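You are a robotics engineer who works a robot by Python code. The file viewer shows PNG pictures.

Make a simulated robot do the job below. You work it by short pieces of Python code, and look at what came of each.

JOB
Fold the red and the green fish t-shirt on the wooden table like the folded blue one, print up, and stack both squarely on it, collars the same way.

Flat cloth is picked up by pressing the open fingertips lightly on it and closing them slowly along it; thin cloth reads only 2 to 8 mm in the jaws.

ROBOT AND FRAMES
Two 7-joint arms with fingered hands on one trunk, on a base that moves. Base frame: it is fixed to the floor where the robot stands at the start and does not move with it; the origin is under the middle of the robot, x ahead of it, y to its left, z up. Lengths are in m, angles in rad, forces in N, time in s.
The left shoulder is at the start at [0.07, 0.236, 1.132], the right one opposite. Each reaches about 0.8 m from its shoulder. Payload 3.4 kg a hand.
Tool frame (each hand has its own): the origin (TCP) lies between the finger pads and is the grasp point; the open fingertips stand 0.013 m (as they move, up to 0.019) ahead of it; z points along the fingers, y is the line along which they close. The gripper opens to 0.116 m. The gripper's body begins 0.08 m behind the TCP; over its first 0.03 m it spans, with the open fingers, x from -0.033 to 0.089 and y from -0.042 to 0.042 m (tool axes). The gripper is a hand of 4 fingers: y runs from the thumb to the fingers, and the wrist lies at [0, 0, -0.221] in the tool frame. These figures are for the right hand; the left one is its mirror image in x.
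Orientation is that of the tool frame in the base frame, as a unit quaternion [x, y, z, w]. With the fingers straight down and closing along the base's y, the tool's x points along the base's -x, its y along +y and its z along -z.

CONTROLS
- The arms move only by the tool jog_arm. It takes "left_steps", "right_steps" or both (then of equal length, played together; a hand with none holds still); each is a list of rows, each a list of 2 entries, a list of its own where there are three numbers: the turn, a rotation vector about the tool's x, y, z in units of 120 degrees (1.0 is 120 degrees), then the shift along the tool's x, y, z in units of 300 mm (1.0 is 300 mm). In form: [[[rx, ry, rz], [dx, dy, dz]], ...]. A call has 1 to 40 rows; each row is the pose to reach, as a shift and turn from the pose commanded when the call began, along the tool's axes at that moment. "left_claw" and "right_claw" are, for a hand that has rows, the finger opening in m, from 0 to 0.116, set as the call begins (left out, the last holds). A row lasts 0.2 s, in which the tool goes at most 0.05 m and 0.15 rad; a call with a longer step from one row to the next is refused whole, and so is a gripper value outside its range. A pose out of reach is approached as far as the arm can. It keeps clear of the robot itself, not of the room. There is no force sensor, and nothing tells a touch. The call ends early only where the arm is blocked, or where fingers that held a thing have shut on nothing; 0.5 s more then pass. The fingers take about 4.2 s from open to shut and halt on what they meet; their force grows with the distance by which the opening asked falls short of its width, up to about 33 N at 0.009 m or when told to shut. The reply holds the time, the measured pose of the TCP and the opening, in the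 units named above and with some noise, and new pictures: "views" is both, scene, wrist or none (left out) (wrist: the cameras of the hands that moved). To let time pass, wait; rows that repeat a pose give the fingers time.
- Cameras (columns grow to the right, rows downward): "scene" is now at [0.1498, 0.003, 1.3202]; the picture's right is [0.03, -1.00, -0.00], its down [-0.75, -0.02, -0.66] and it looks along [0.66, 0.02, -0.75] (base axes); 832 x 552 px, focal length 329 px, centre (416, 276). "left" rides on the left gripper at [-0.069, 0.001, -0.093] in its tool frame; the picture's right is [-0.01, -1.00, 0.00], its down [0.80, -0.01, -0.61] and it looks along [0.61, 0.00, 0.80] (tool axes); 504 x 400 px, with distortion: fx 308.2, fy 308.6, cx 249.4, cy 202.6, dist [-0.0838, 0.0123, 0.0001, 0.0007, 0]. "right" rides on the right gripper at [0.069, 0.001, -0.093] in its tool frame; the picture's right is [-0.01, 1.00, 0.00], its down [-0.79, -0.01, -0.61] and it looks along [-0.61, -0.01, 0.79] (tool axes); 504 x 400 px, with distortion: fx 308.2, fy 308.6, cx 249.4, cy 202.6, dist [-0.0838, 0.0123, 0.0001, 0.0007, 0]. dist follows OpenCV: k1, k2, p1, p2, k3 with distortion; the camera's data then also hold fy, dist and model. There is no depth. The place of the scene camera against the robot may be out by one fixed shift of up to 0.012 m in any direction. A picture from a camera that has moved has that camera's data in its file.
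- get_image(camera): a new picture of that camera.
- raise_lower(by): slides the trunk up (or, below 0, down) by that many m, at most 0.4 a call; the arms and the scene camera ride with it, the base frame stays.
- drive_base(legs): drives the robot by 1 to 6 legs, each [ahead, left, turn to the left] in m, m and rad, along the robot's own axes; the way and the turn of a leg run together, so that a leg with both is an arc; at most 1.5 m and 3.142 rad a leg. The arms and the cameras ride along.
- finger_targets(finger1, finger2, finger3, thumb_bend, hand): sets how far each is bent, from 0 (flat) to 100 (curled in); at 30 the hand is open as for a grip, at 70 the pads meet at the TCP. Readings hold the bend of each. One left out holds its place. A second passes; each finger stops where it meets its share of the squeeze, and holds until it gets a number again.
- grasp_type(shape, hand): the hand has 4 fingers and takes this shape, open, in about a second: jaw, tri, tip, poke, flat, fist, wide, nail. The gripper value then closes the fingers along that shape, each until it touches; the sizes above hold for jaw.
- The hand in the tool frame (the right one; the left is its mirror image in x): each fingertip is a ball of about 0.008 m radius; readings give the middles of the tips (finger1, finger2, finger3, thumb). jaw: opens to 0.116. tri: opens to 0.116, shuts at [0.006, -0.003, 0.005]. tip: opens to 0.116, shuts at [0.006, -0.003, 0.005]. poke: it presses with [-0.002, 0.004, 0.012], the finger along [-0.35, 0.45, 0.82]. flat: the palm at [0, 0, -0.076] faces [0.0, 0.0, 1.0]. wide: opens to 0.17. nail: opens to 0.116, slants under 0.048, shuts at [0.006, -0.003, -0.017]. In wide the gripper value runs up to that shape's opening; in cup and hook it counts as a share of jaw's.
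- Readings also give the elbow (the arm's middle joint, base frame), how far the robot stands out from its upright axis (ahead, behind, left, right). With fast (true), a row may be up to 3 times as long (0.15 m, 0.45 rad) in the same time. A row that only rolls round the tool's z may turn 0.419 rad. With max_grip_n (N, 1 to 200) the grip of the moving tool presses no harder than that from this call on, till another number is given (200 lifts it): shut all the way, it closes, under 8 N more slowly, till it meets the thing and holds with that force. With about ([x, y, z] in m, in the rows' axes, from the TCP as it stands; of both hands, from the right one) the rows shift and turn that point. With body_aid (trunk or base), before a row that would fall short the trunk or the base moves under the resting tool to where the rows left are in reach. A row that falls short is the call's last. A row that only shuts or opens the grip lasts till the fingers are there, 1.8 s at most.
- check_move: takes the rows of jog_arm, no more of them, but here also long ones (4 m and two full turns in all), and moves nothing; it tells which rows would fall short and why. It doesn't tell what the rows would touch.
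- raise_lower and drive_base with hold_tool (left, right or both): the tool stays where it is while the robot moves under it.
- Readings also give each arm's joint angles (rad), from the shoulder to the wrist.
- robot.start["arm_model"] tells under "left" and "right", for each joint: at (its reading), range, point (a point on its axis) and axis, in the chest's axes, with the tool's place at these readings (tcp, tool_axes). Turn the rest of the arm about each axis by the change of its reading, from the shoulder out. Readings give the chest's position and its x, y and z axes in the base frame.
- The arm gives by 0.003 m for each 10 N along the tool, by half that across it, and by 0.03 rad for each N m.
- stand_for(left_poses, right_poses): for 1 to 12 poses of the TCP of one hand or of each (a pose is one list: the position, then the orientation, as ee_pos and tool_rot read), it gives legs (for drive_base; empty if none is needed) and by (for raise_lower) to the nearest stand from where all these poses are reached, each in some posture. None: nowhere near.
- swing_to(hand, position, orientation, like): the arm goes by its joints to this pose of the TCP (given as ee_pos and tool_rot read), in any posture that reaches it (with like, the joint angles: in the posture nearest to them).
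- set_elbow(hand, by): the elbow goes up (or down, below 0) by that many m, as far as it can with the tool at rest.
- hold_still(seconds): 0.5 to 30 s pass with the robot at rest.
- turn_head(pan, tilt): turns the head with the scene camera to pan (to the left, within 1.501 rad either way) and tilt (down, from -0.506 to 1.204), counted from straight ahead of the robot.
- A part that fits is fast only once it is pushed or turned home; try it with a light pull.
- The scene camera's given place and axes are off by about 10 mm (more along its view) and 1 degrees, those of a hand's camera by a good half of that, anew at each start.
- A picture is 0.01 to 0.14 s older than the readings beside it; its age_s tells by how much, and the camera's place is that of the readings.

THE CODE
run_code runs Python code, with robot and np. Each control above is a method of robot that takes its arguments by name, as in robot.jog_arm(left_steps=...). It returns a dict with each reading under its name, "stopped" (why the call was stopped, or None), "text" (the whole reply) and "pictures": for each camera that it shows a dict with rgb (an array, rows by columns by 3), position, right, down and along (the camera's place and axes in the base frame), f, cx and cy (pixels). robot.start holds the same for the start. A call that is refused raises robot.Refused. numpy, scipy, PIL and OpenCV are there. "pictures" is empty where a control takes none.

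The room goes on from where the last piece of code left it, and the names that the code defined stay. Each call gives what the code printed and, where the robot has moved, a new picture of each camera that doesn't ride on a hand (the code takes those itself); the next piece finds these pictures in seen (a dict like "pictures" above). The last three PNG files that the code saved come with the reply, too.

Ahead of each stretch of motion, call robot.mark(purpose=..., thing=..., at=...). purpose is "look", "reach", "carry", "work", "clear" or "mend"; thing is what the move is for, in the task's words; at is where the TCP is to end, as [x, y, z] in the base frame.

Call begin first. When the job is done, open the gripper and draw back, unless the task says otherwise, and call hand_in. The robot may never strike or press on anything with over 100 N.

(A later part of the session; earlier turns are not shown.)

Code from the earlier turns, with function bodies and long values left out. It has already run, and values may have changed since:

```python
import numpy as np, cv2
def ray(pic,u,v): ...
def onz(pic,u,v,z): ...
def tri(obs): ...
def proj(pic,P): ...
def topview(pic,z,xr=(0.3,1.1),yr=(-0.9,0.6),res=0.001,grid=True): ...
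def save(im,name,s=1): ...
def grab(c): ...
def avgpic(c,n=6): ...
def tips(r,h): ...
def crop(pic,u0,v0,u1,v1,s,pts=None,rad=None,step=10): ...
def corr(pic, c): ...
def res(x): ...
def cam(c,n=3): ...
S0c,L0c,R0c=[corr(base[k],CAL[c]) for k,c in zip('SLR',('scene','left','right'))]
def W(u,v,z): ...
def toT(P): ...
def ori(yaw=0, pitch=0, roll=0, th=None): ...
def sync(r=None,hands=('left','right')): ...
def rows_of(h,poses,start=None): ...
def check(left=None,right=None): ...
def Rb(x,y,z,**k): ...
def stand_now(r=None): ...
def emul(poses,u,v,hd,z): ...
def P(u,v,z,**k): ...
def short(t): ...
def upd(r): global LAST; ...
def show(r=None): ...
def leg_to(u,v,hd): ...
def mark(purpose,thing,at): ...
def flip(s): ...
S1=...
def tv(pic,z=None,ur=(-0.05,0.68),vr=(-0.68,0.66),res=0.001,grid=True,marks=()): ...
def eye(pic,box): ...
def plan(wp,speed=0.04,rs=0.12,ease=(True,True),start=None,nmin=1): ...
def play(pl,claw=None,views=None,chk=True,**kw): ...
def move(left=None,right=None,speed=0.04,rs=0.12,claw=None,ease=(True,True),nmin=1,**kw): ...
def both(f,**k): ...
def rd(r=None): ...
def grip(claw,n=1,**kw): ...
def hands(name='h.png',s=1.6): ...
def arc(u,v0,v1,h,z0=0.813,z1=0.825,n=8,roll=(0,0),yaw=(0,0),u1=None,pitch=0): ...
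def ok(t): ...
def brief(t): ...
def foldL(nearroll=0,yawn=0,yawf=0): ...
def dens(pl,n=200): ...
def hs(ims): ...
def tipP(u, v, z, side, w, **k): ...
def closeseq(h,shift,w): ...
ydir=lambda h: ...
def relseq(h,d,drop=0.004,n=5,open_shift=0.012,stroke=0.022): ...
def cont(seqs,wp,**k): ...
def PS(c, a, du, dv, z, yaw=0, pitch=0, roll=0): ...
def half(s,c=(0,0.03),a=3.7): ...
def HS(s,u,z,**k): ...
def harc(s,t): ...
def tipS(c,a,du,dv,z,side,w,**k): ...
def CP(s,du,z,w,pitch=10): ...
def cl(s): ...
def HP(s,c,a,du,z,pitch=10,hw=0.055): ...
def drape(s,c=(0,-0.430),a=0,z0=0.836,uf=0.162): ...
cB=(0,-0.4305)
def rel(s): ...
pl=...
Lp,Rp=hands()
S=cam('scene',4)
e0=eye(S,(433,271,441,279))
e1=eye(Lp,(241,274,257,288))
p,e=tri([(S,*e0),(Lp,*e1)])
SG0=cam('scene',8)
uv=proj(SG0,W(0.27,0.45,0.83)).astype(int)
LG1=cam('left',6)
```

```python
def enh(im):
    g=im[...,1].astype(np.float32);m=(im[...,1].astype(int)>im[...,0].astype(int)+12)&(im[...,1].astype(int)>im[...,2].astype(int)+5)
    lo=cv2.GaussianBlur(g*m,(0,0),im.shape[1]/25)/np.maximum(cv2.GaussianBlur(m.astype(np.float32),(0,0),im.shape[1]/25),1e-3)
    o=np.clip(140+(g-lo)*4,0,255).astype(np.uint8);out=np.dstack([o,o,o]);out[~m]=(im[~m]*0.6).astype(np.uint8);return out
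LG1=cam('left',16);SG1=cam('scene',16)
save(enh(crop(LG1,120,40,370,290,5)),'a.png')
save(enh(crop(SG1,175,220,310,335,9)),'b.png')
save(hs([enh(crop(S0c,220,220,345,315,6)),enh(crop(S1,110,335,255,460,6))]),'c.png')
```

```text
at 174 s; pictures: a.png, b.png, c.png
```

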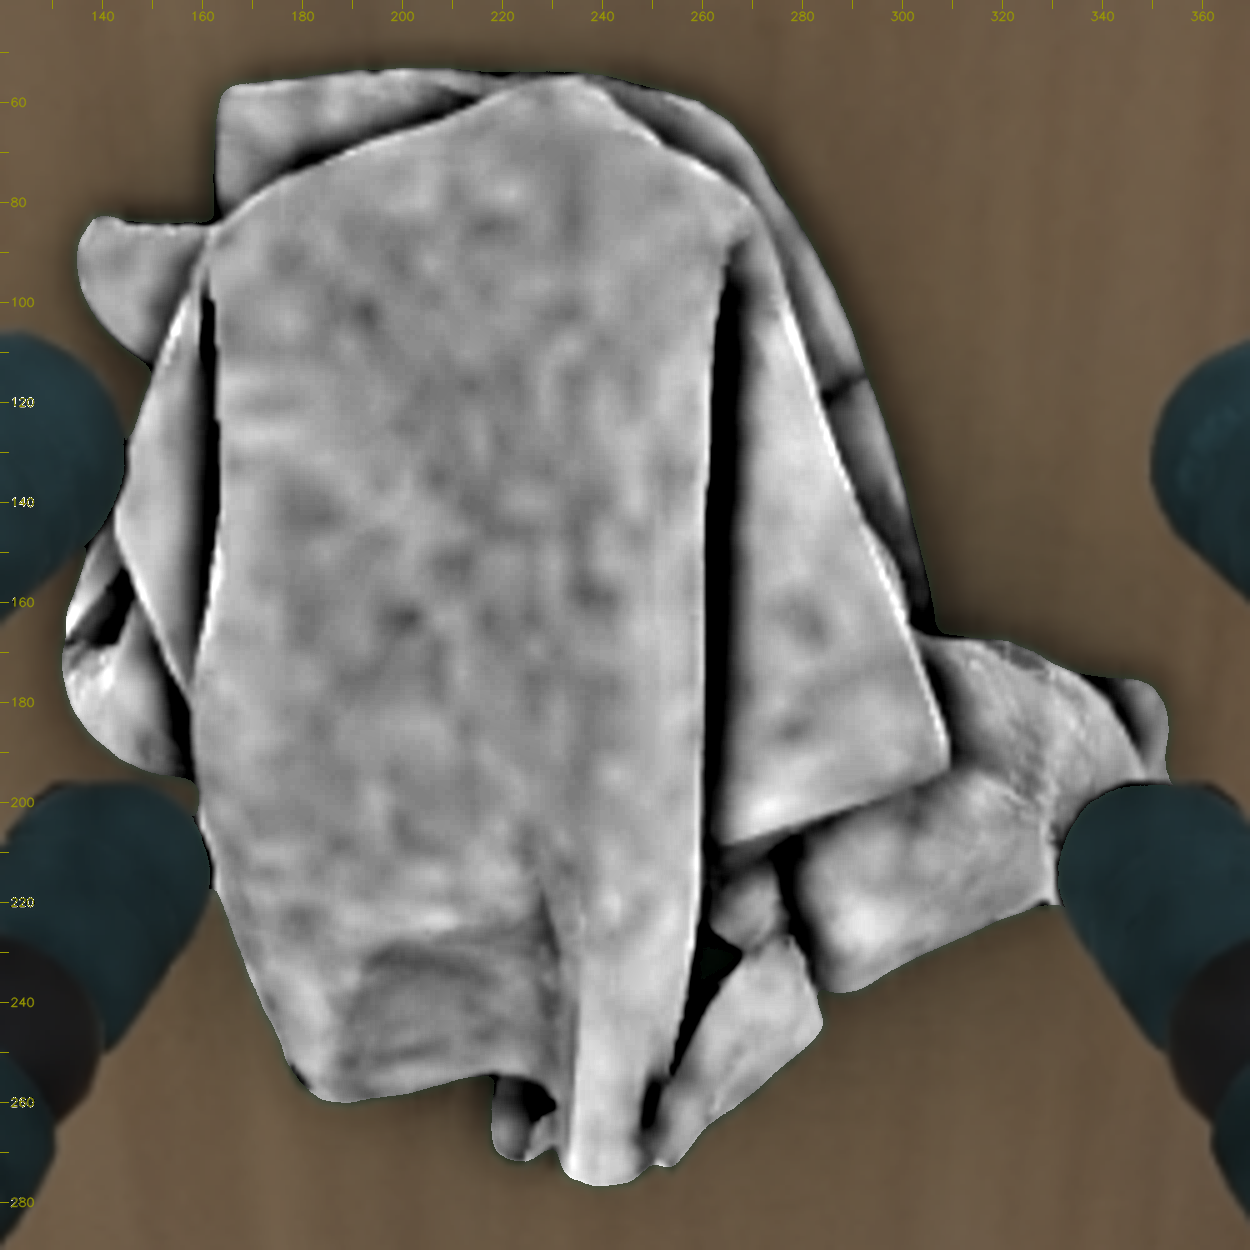

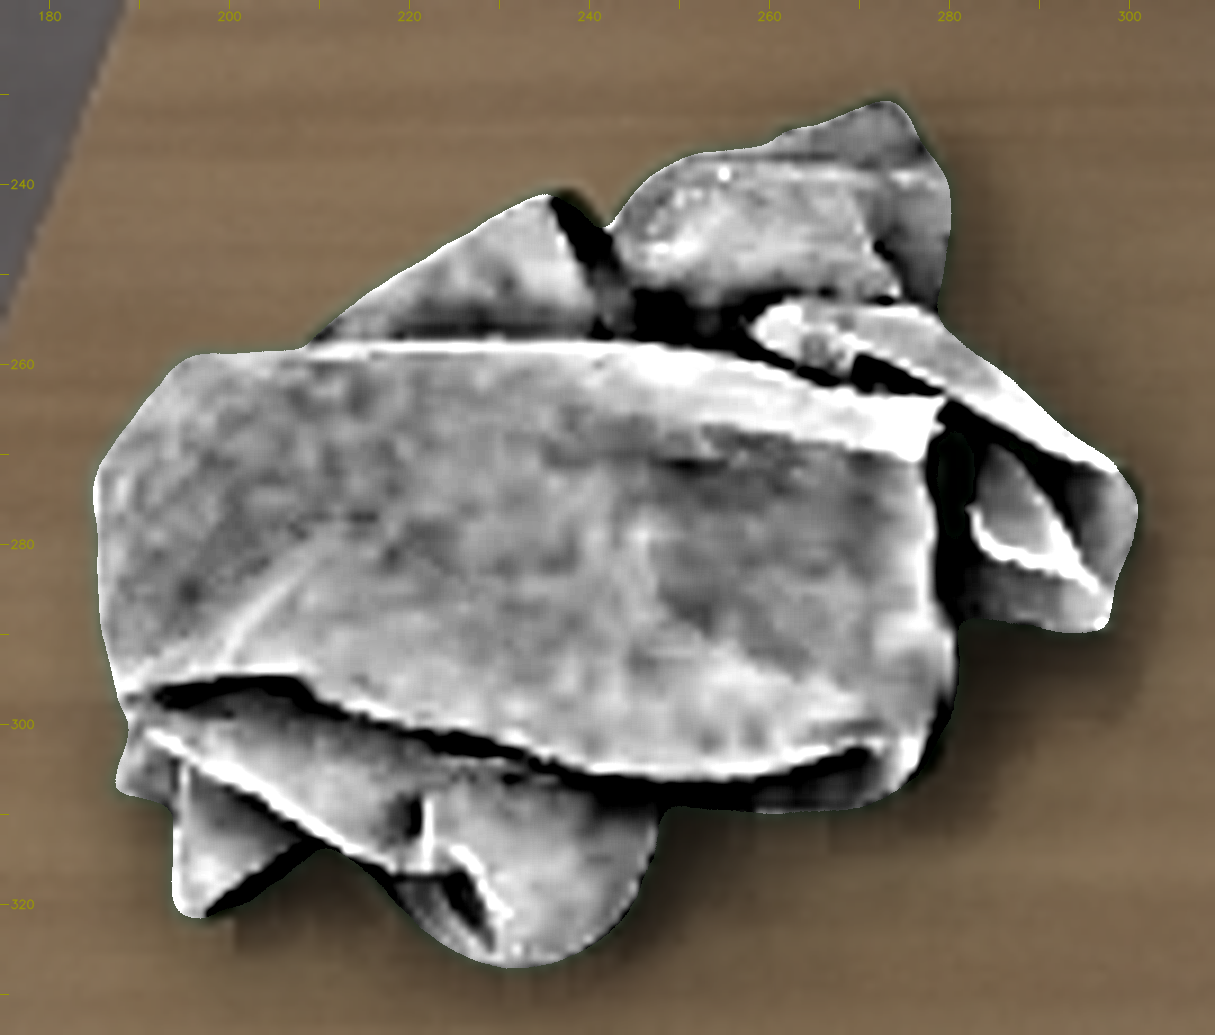

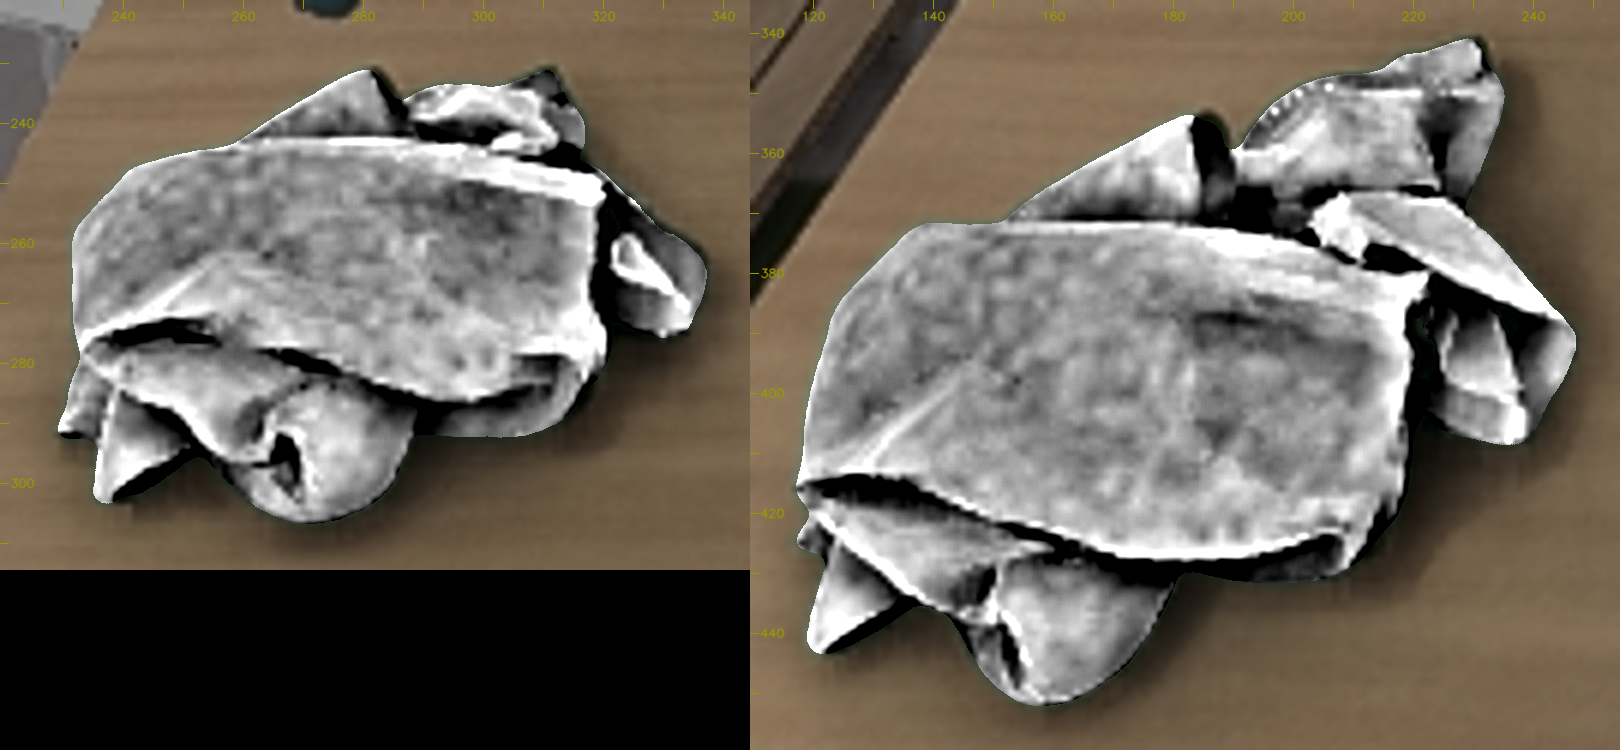

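```python
def epi(picA,A,picB,B,zr=(0.79,0.9)):
    B=dens(B,300)
    for a in A:
        c=[tri([(picA,*a),(picB,*b)]) for b in B];c=[x for x in c if zr[0]<x[0][2]<zr[1]]
        if c: p,e=min(c,key=lambda x:x[1][0]);print(a,toT(p),e)
for nm,a,b in (('C',(236.5,241),(309,192)),('A',(278,265),(243,275)),('Bn',(274,303),(184,259)),('apex',(186,275),(232,56)),('sq',(187,307),(164,57)),('G',(196,321.5),(137,85)),('D',(273,231),(352,177))):
    p,e=tri([(SG1,*a),(LG1,*b)]);print(nm,toT(p),e)
epi(SG1,[(236,241),(229,245),(222,249),(215,253.5)],LG1,[(311,198),(309,190),(302,167),(290,135),(277,100),(271,83)])
print('Ct',toT(tri([(SG1,236.5,241),(LG1,309,192),(S0c,282,231),(S1,186,353)])[0]))
save(hs([tv(LG1,0.855,ur=(0.13,0.43),vr=(0.28,0.62),res=0.0004),tv(SG1,0.855,ur=(0.13,0.43),vr=(0.28,0.62),res=0.0004)]),'t0.png')
```

```text
C [0.3185 0.4434 0.8641] [0.0022, 0.0022]
A [0.2687 0.3573 0.8543] [0.0003, 0.0003]
Bn [0.2055 0.3598 0.8282] [0.0052, 0.0052]
apex [0.2586 0.5419 0.8335] [0.0021, 0.0021]
sq [0.2011 0.5417 0.805 ] [0.0, 0.0]
G [0.1734 0.5191 0.7994] [0.0001, 0.0001]
D [0.3914 0.4235 0.7762] [0.0067, 0.0067]
(236, 241) [0.3194 0.448  0.8591] [0.0, 0.0]
(229, 245) [0.3138 0.4635 0.853 ] [0.0, 0.0]
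(222, 249) [0.3076 0.4784 0.848 ] [0.0, 0.0]
(215, 253.5) [0.3012 0.4942 0.8413] [0.0, 0.0]
Ct [0.3185 0.4432 0.8632]
at 174 s; pictures: t0.png
```

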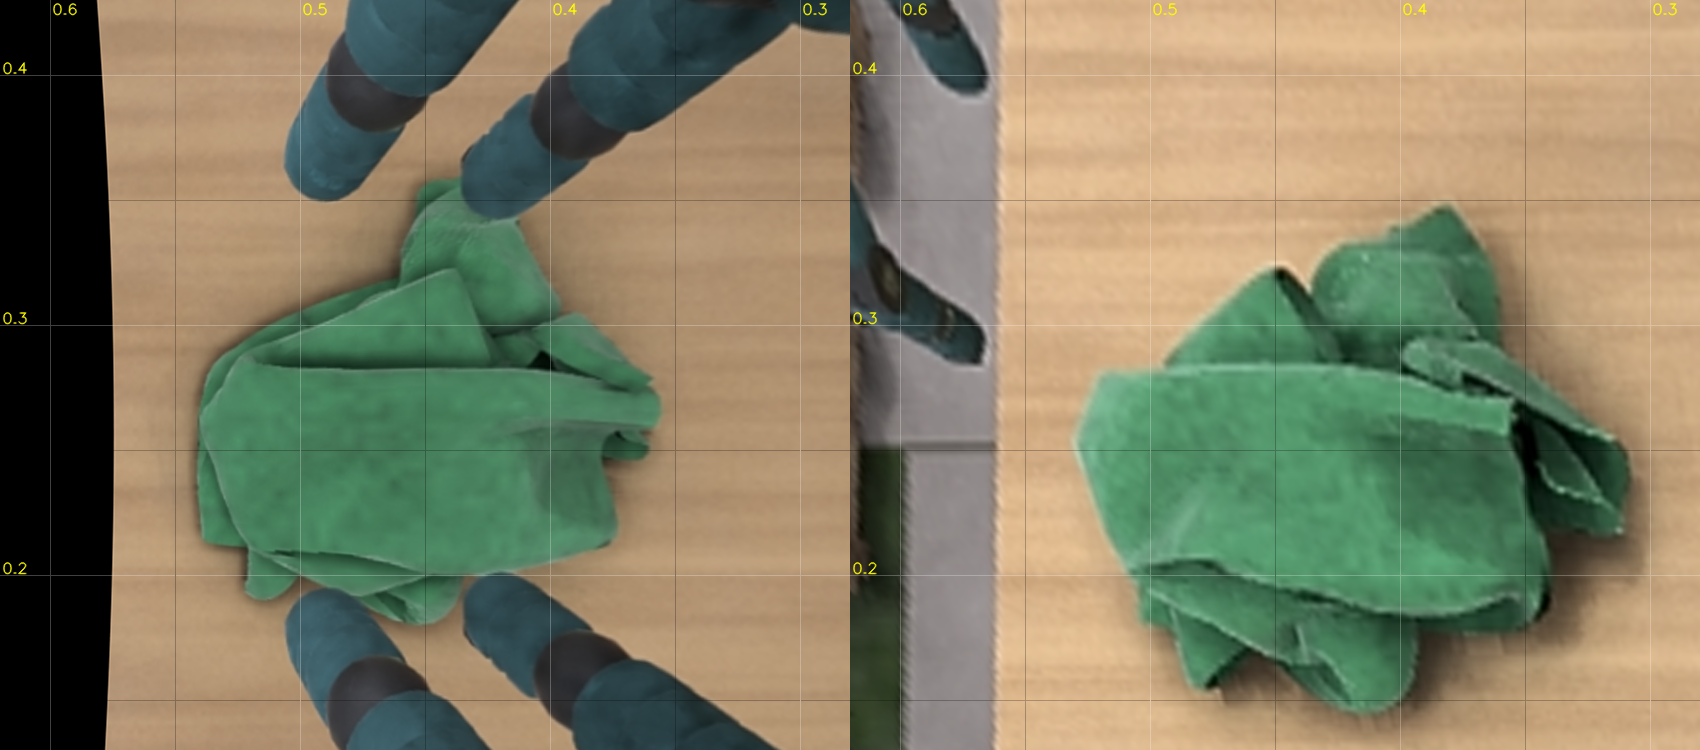

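```python
mark('reach','green t-shirt edge',W(0.311,0.466,0.845))
r=move(left=[P(0.305,0.482,0.91,yaw=105,roll=-12),P(0.311,0.473,0.872,yaw=110,roll=-18)],claw={'left':0.04},speed=0.025)
L1=cam('left',3)
r=move(left=[P(0.311,0.464,0.845,yaw=110,roll=-18)],speed=0.015);L2=cam('left',3)
save(hs([L1['rgb'],L2['rgb']]),'h.png',1.7);rd()
```

```text
left cmd z 0.8450 err [-0.      0.0006 -0.0006] rot [-0.001 -0.    -0.   ] w 0.0408 bend [56.0, 56.0, 57.0, 56.0] tipz [0.8376 0.8494 0.8431 0.8322]
right cmd z 0.9503 err [-0.0002  0.0017  0.0005] rot [-0.001  0.001  0.   ] w 0.0411 bend [56.0, 56.0, 56.0, 56.0] tipz [0.9457 0.9482 0.9481 0.944 ]
at 179 s; pictures: scene, h.png
```

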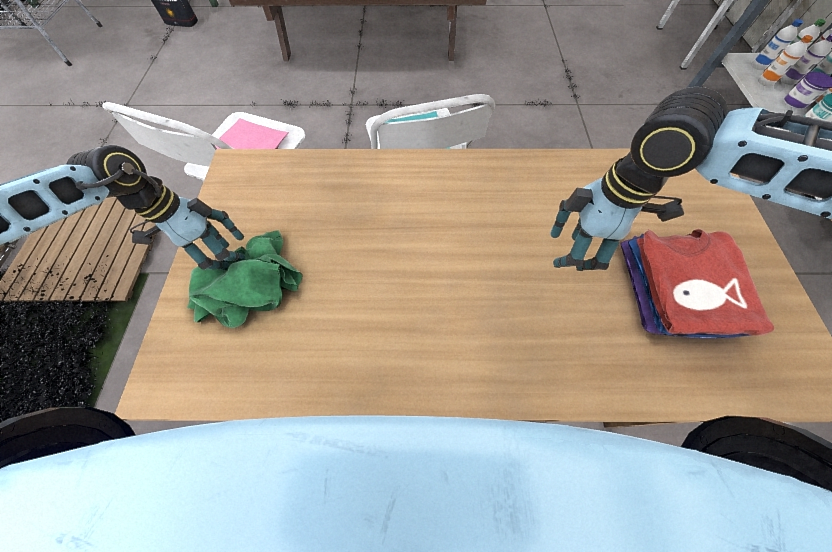

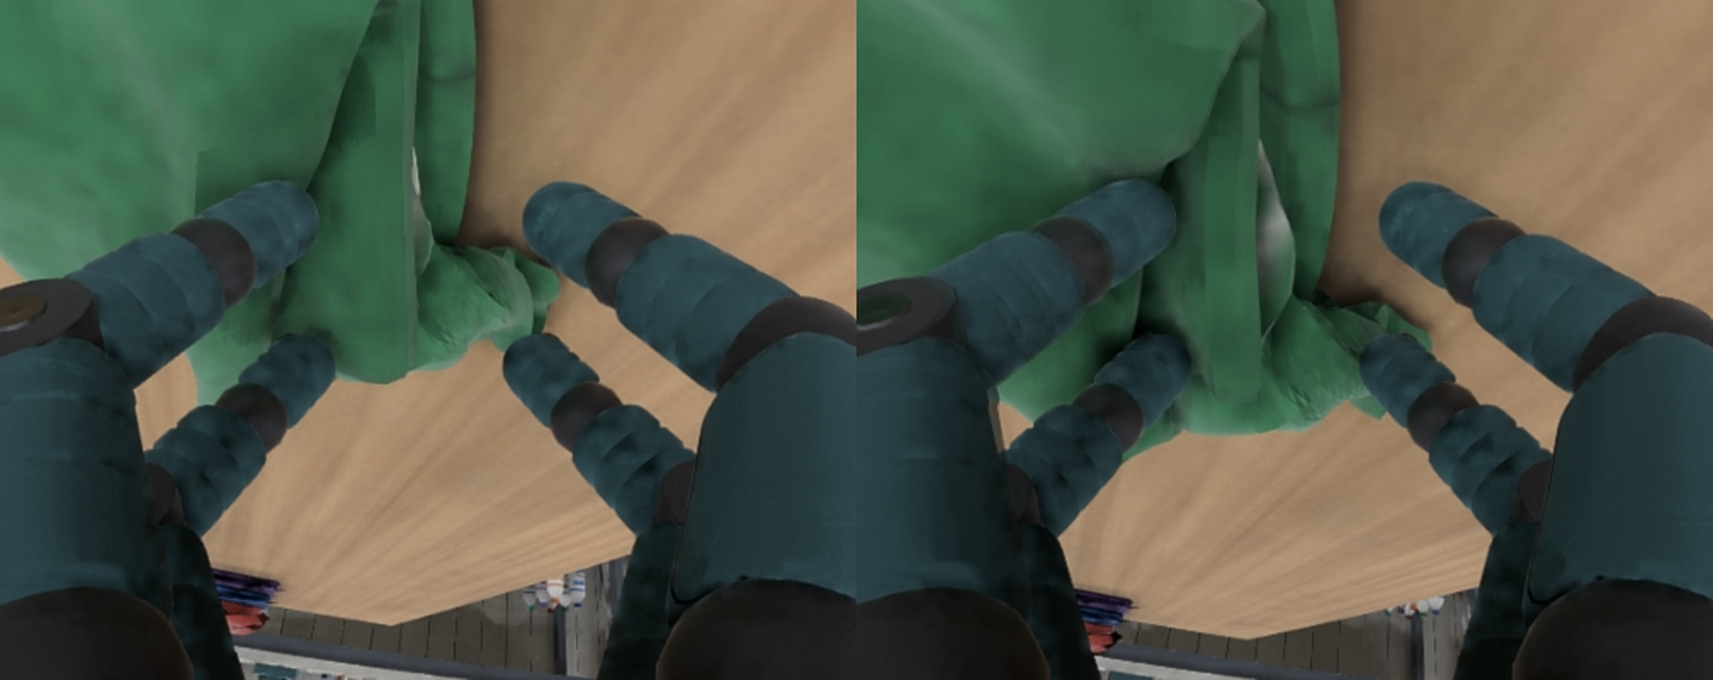

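```python
r=play({'left':closeseq('left',0.008*ydir('left')+[0,0,0.004],0.04)},claw={'left':0.0});L1=cam('left',1);rd()
mark('work','green t-shirt: lift it so that it hangs open',W(0.36,0.2,1.33))
r=move(left=[P(0.305,0.46,0.90,yaw=108,roll=-18),P(0.31,0.42,1.03,yaw=100,roll=-20,pitch=10)],speed=0.03);L2=cam('left',1);rd()
save(hs([L1['rgb'],L2['rgb']]),'h.png',1.7)
S=cam('scene',4);save(crop(S,60,60,360,360,4),'a.png')
```

```text
left cmd z 0.8490 err [ 0.0002  0.0009 -0.0002] rot [-0.001 -0.    -0.   ] w 0.0 bend [68.0, 72.0, 64.0, 70.0] tipz [0.8394 0.8501 0.849  0.8372]
right cmd z 0.9503 err [-0.0002  0.0018  0.0005] rot [-0.001  0.001  0.   ] w 0.0411 bend [56.0, 56.0, 56.0, 56.0] tipz [0.9457 0.9482 0.9481 0.944 ]
left cmd z 1.0300 err [0.0002 0.0006 0.    ] rot [0.003 0.001 0.   ] w 0.0 bend [69.0, 73.0, 67.0, 70.0] tipz [1.0174 1.0331 1.0361 1.0194]
right cmd z 0.9503 err [-0.0001  0.0018  0.0004] rot [-0.001  0.001  0.   ] w 0.0411 bend [56.0, 56.0, 56.0, 56.0] tipz [0.9456 0.9481 0.948  0.9439]
at 190 s; pictures: scene, h.png, a.png
```

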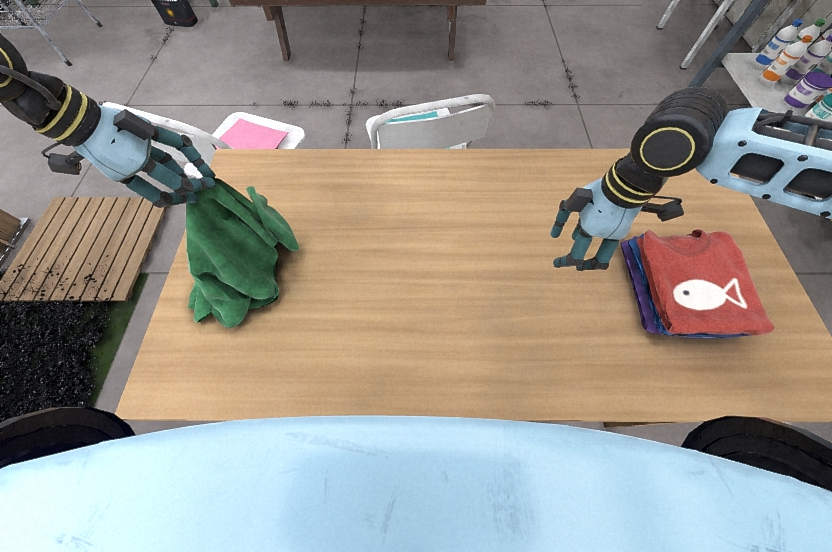

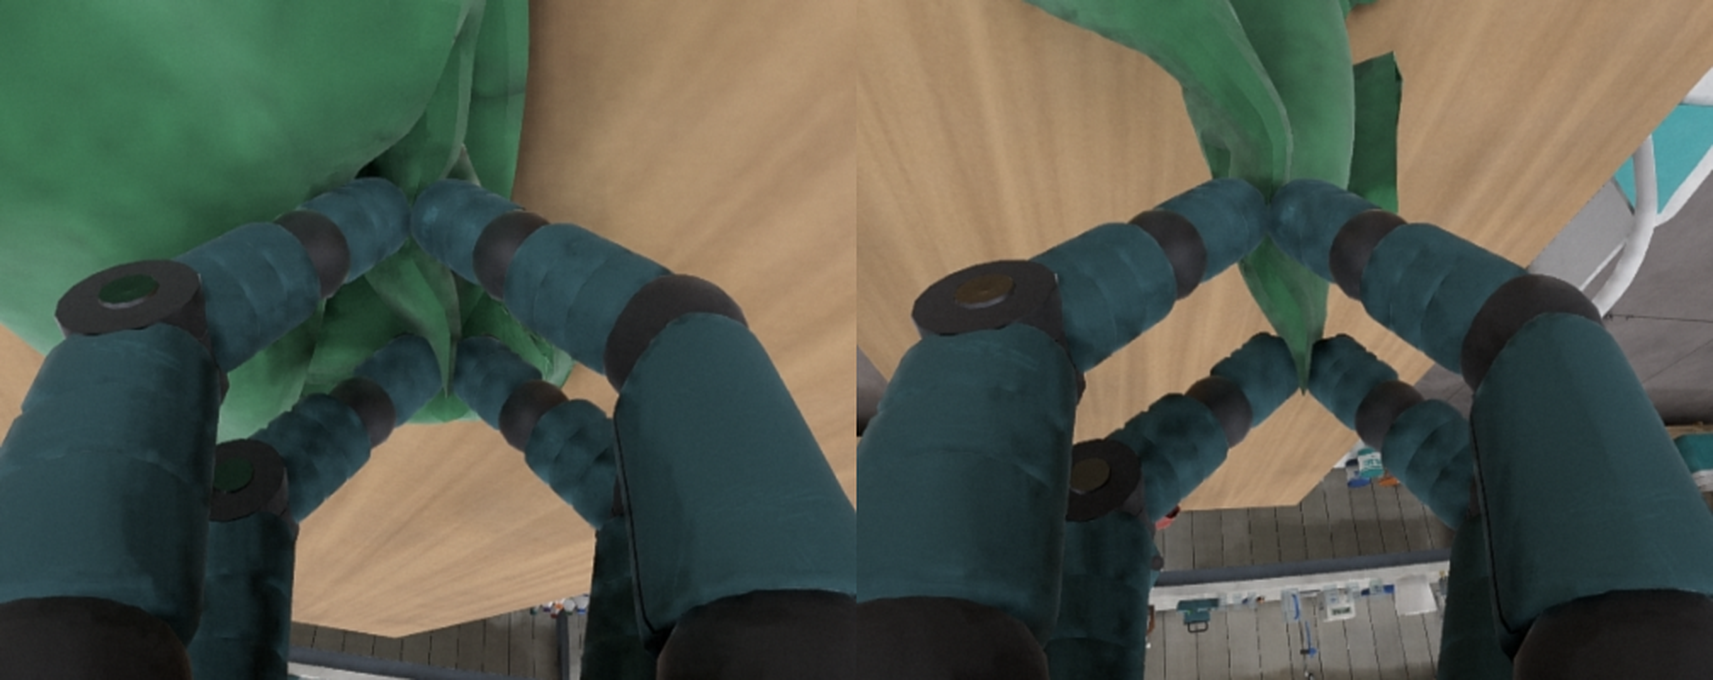

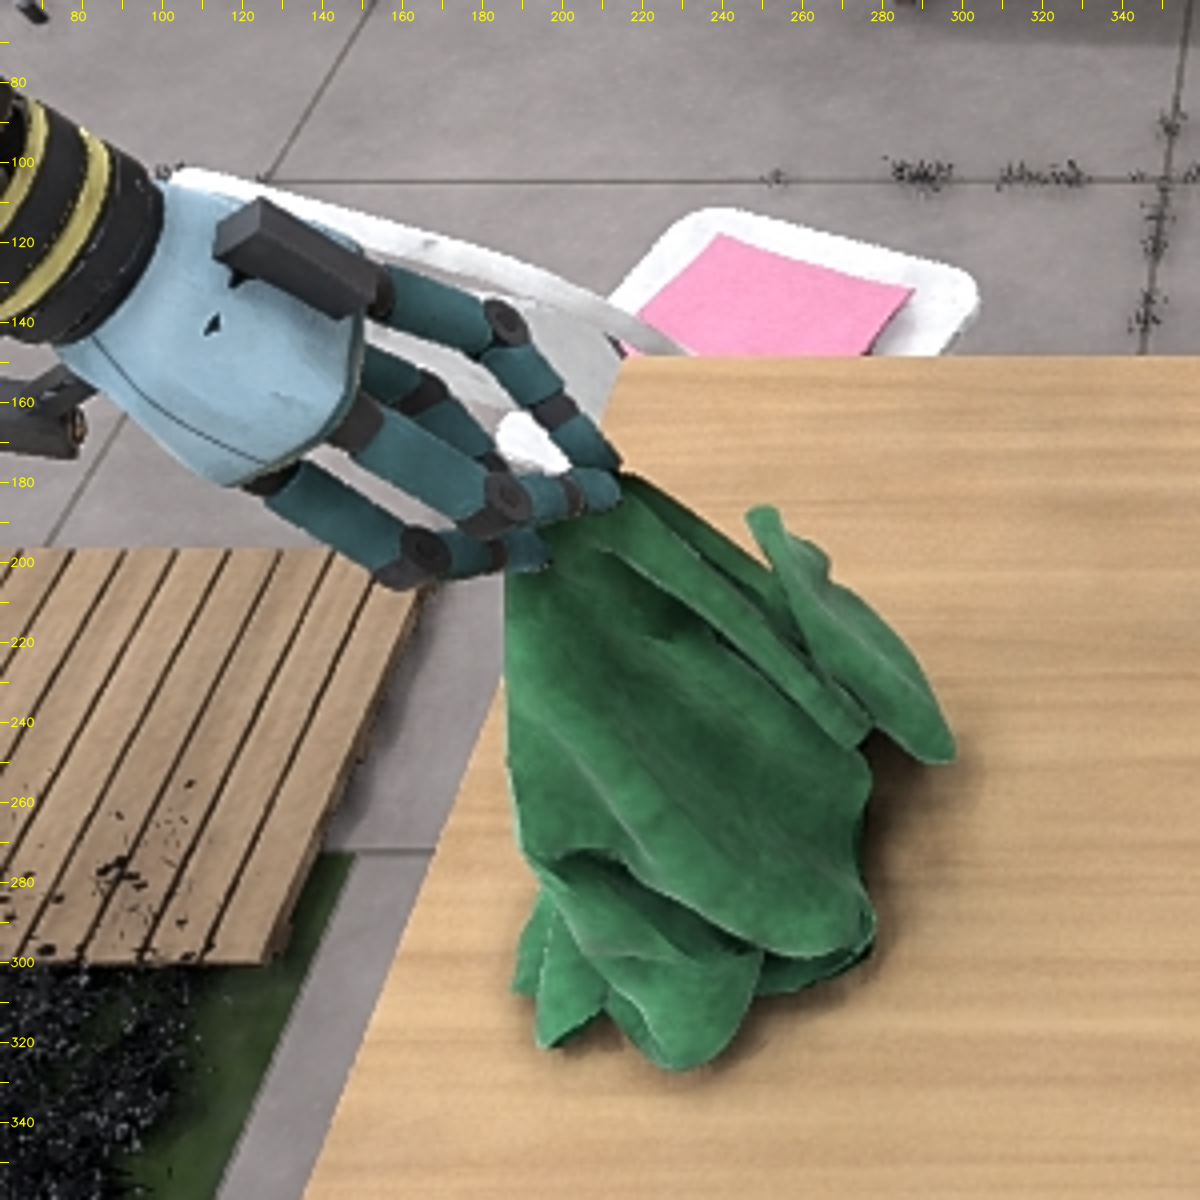

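```python
r=move(left=[P(0.35,0.32,1.17,yaw=95,roll=-28,pitch=20),P(0.40,0.16,1.33,yaw=90,roll=-40,pitch=35)],speed=0.032);rd()
upd(robot.turn_head(pan=0.0,tilt=0.8))
Lp,Rp=hands();S=cam('scene',6);save(crop(S,260,40,520,380,4),'a.png')
```

```text
left cmd z 1.3300 err [-0.0015  0.0004  0.0001] rot [-0.002  0.004 -0.   ] w 0.0 bend [69.0, 73.0, 67.0, 70.0] tipz [1.3105 1.3394 1.3473 1.3178]
right cmd z 0.9503 err [0.     0.0011 0.0003] rot [0. 0. 0.] w 0.0411 bend [56.0, 56.0, 56.0, 56.0] tipz [0.9454 0.948  0.948  0.9438]
at 197 s; pictures: scene, h.png, a.png
```

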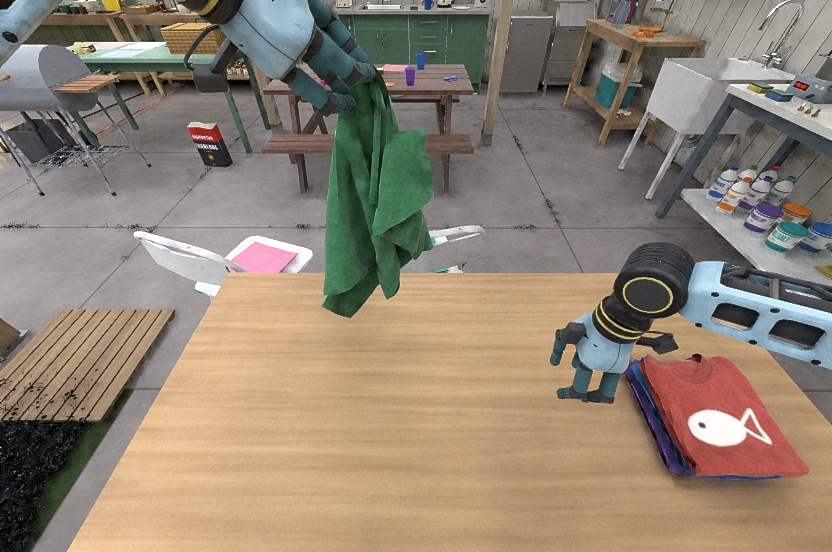

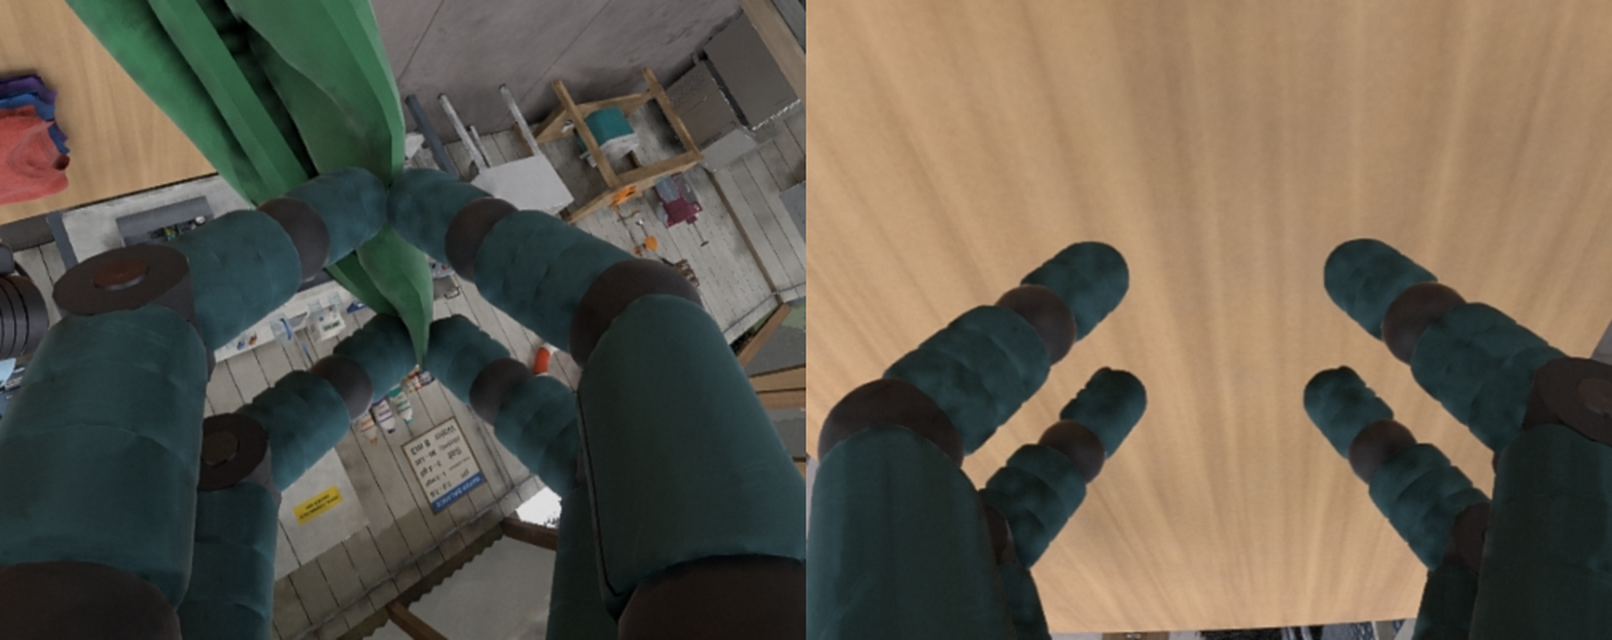

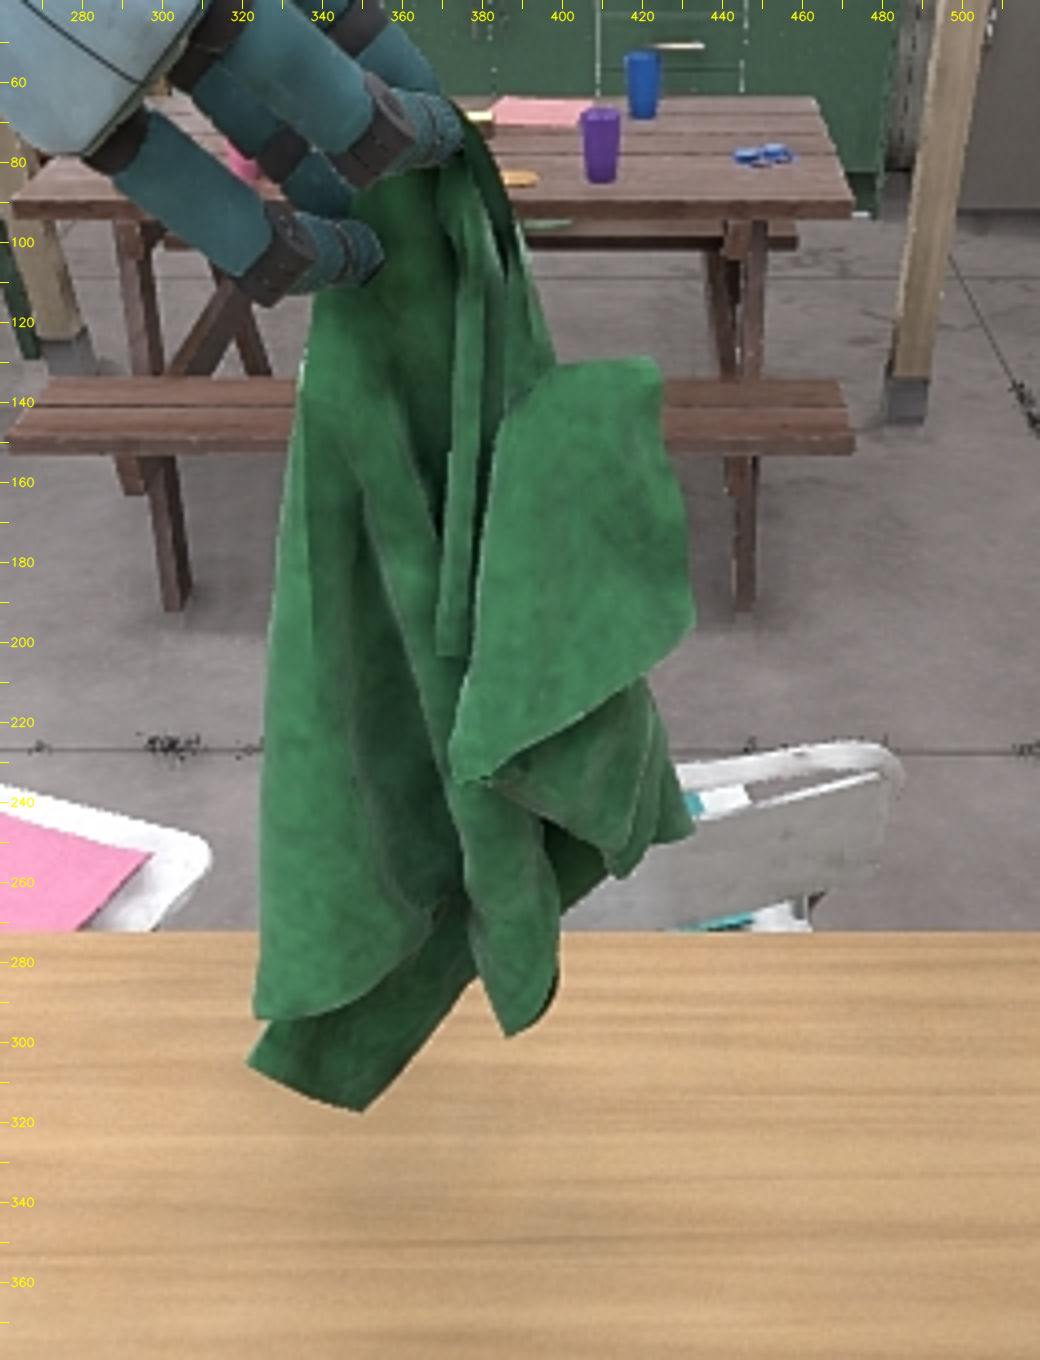

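```python
mark('reach','green t-shirt corner',W(0.38,0.1,1.05))
r=move(right=[P(0.33,-0.14,1.04,yaw=88,roll=32),P(0.39,-0.10,1.10,yaw=90,roll=55)],claw={'right':0.085});show()
S=cam('scene',12);Rp=cam('right',12)
save(hs([crop(S,300,55,460,330,5),enh(crop(S,300,55,460,330,5))]),'a.png')
R180=np.ascontiguousarray(crop(Rp,130,0,380,400,3,step=0)[::-1,::-1])
save(hs([R180,enh(R180)]),'b.png')
```

```text
left T [0.3988 0.1607 1.3296] err [-0.0013  0.0006 -0.0004] rot err 0.004 w 0.0 bend [69.0, 73.0, 67.0, 70.0] q [ 1.84  0.74 -1.16  1.72 -1.55  1.26  1.31]
right T [ 0.3907 -0.0996  1.1001] err [0.0007 0.0005 0.0001] rot err 0.004 w 0.0845 bend [41.0, 41.0, 41.0, 41.0] q [ 1.44  0.98 -1.39  1.33  2.4  -1.33 -2.9 ]
t 199.3 stand [-0.1462  0.0964  1.2348] hd -0.4
at 199 s; pictures: scene, a.png, b.png
```

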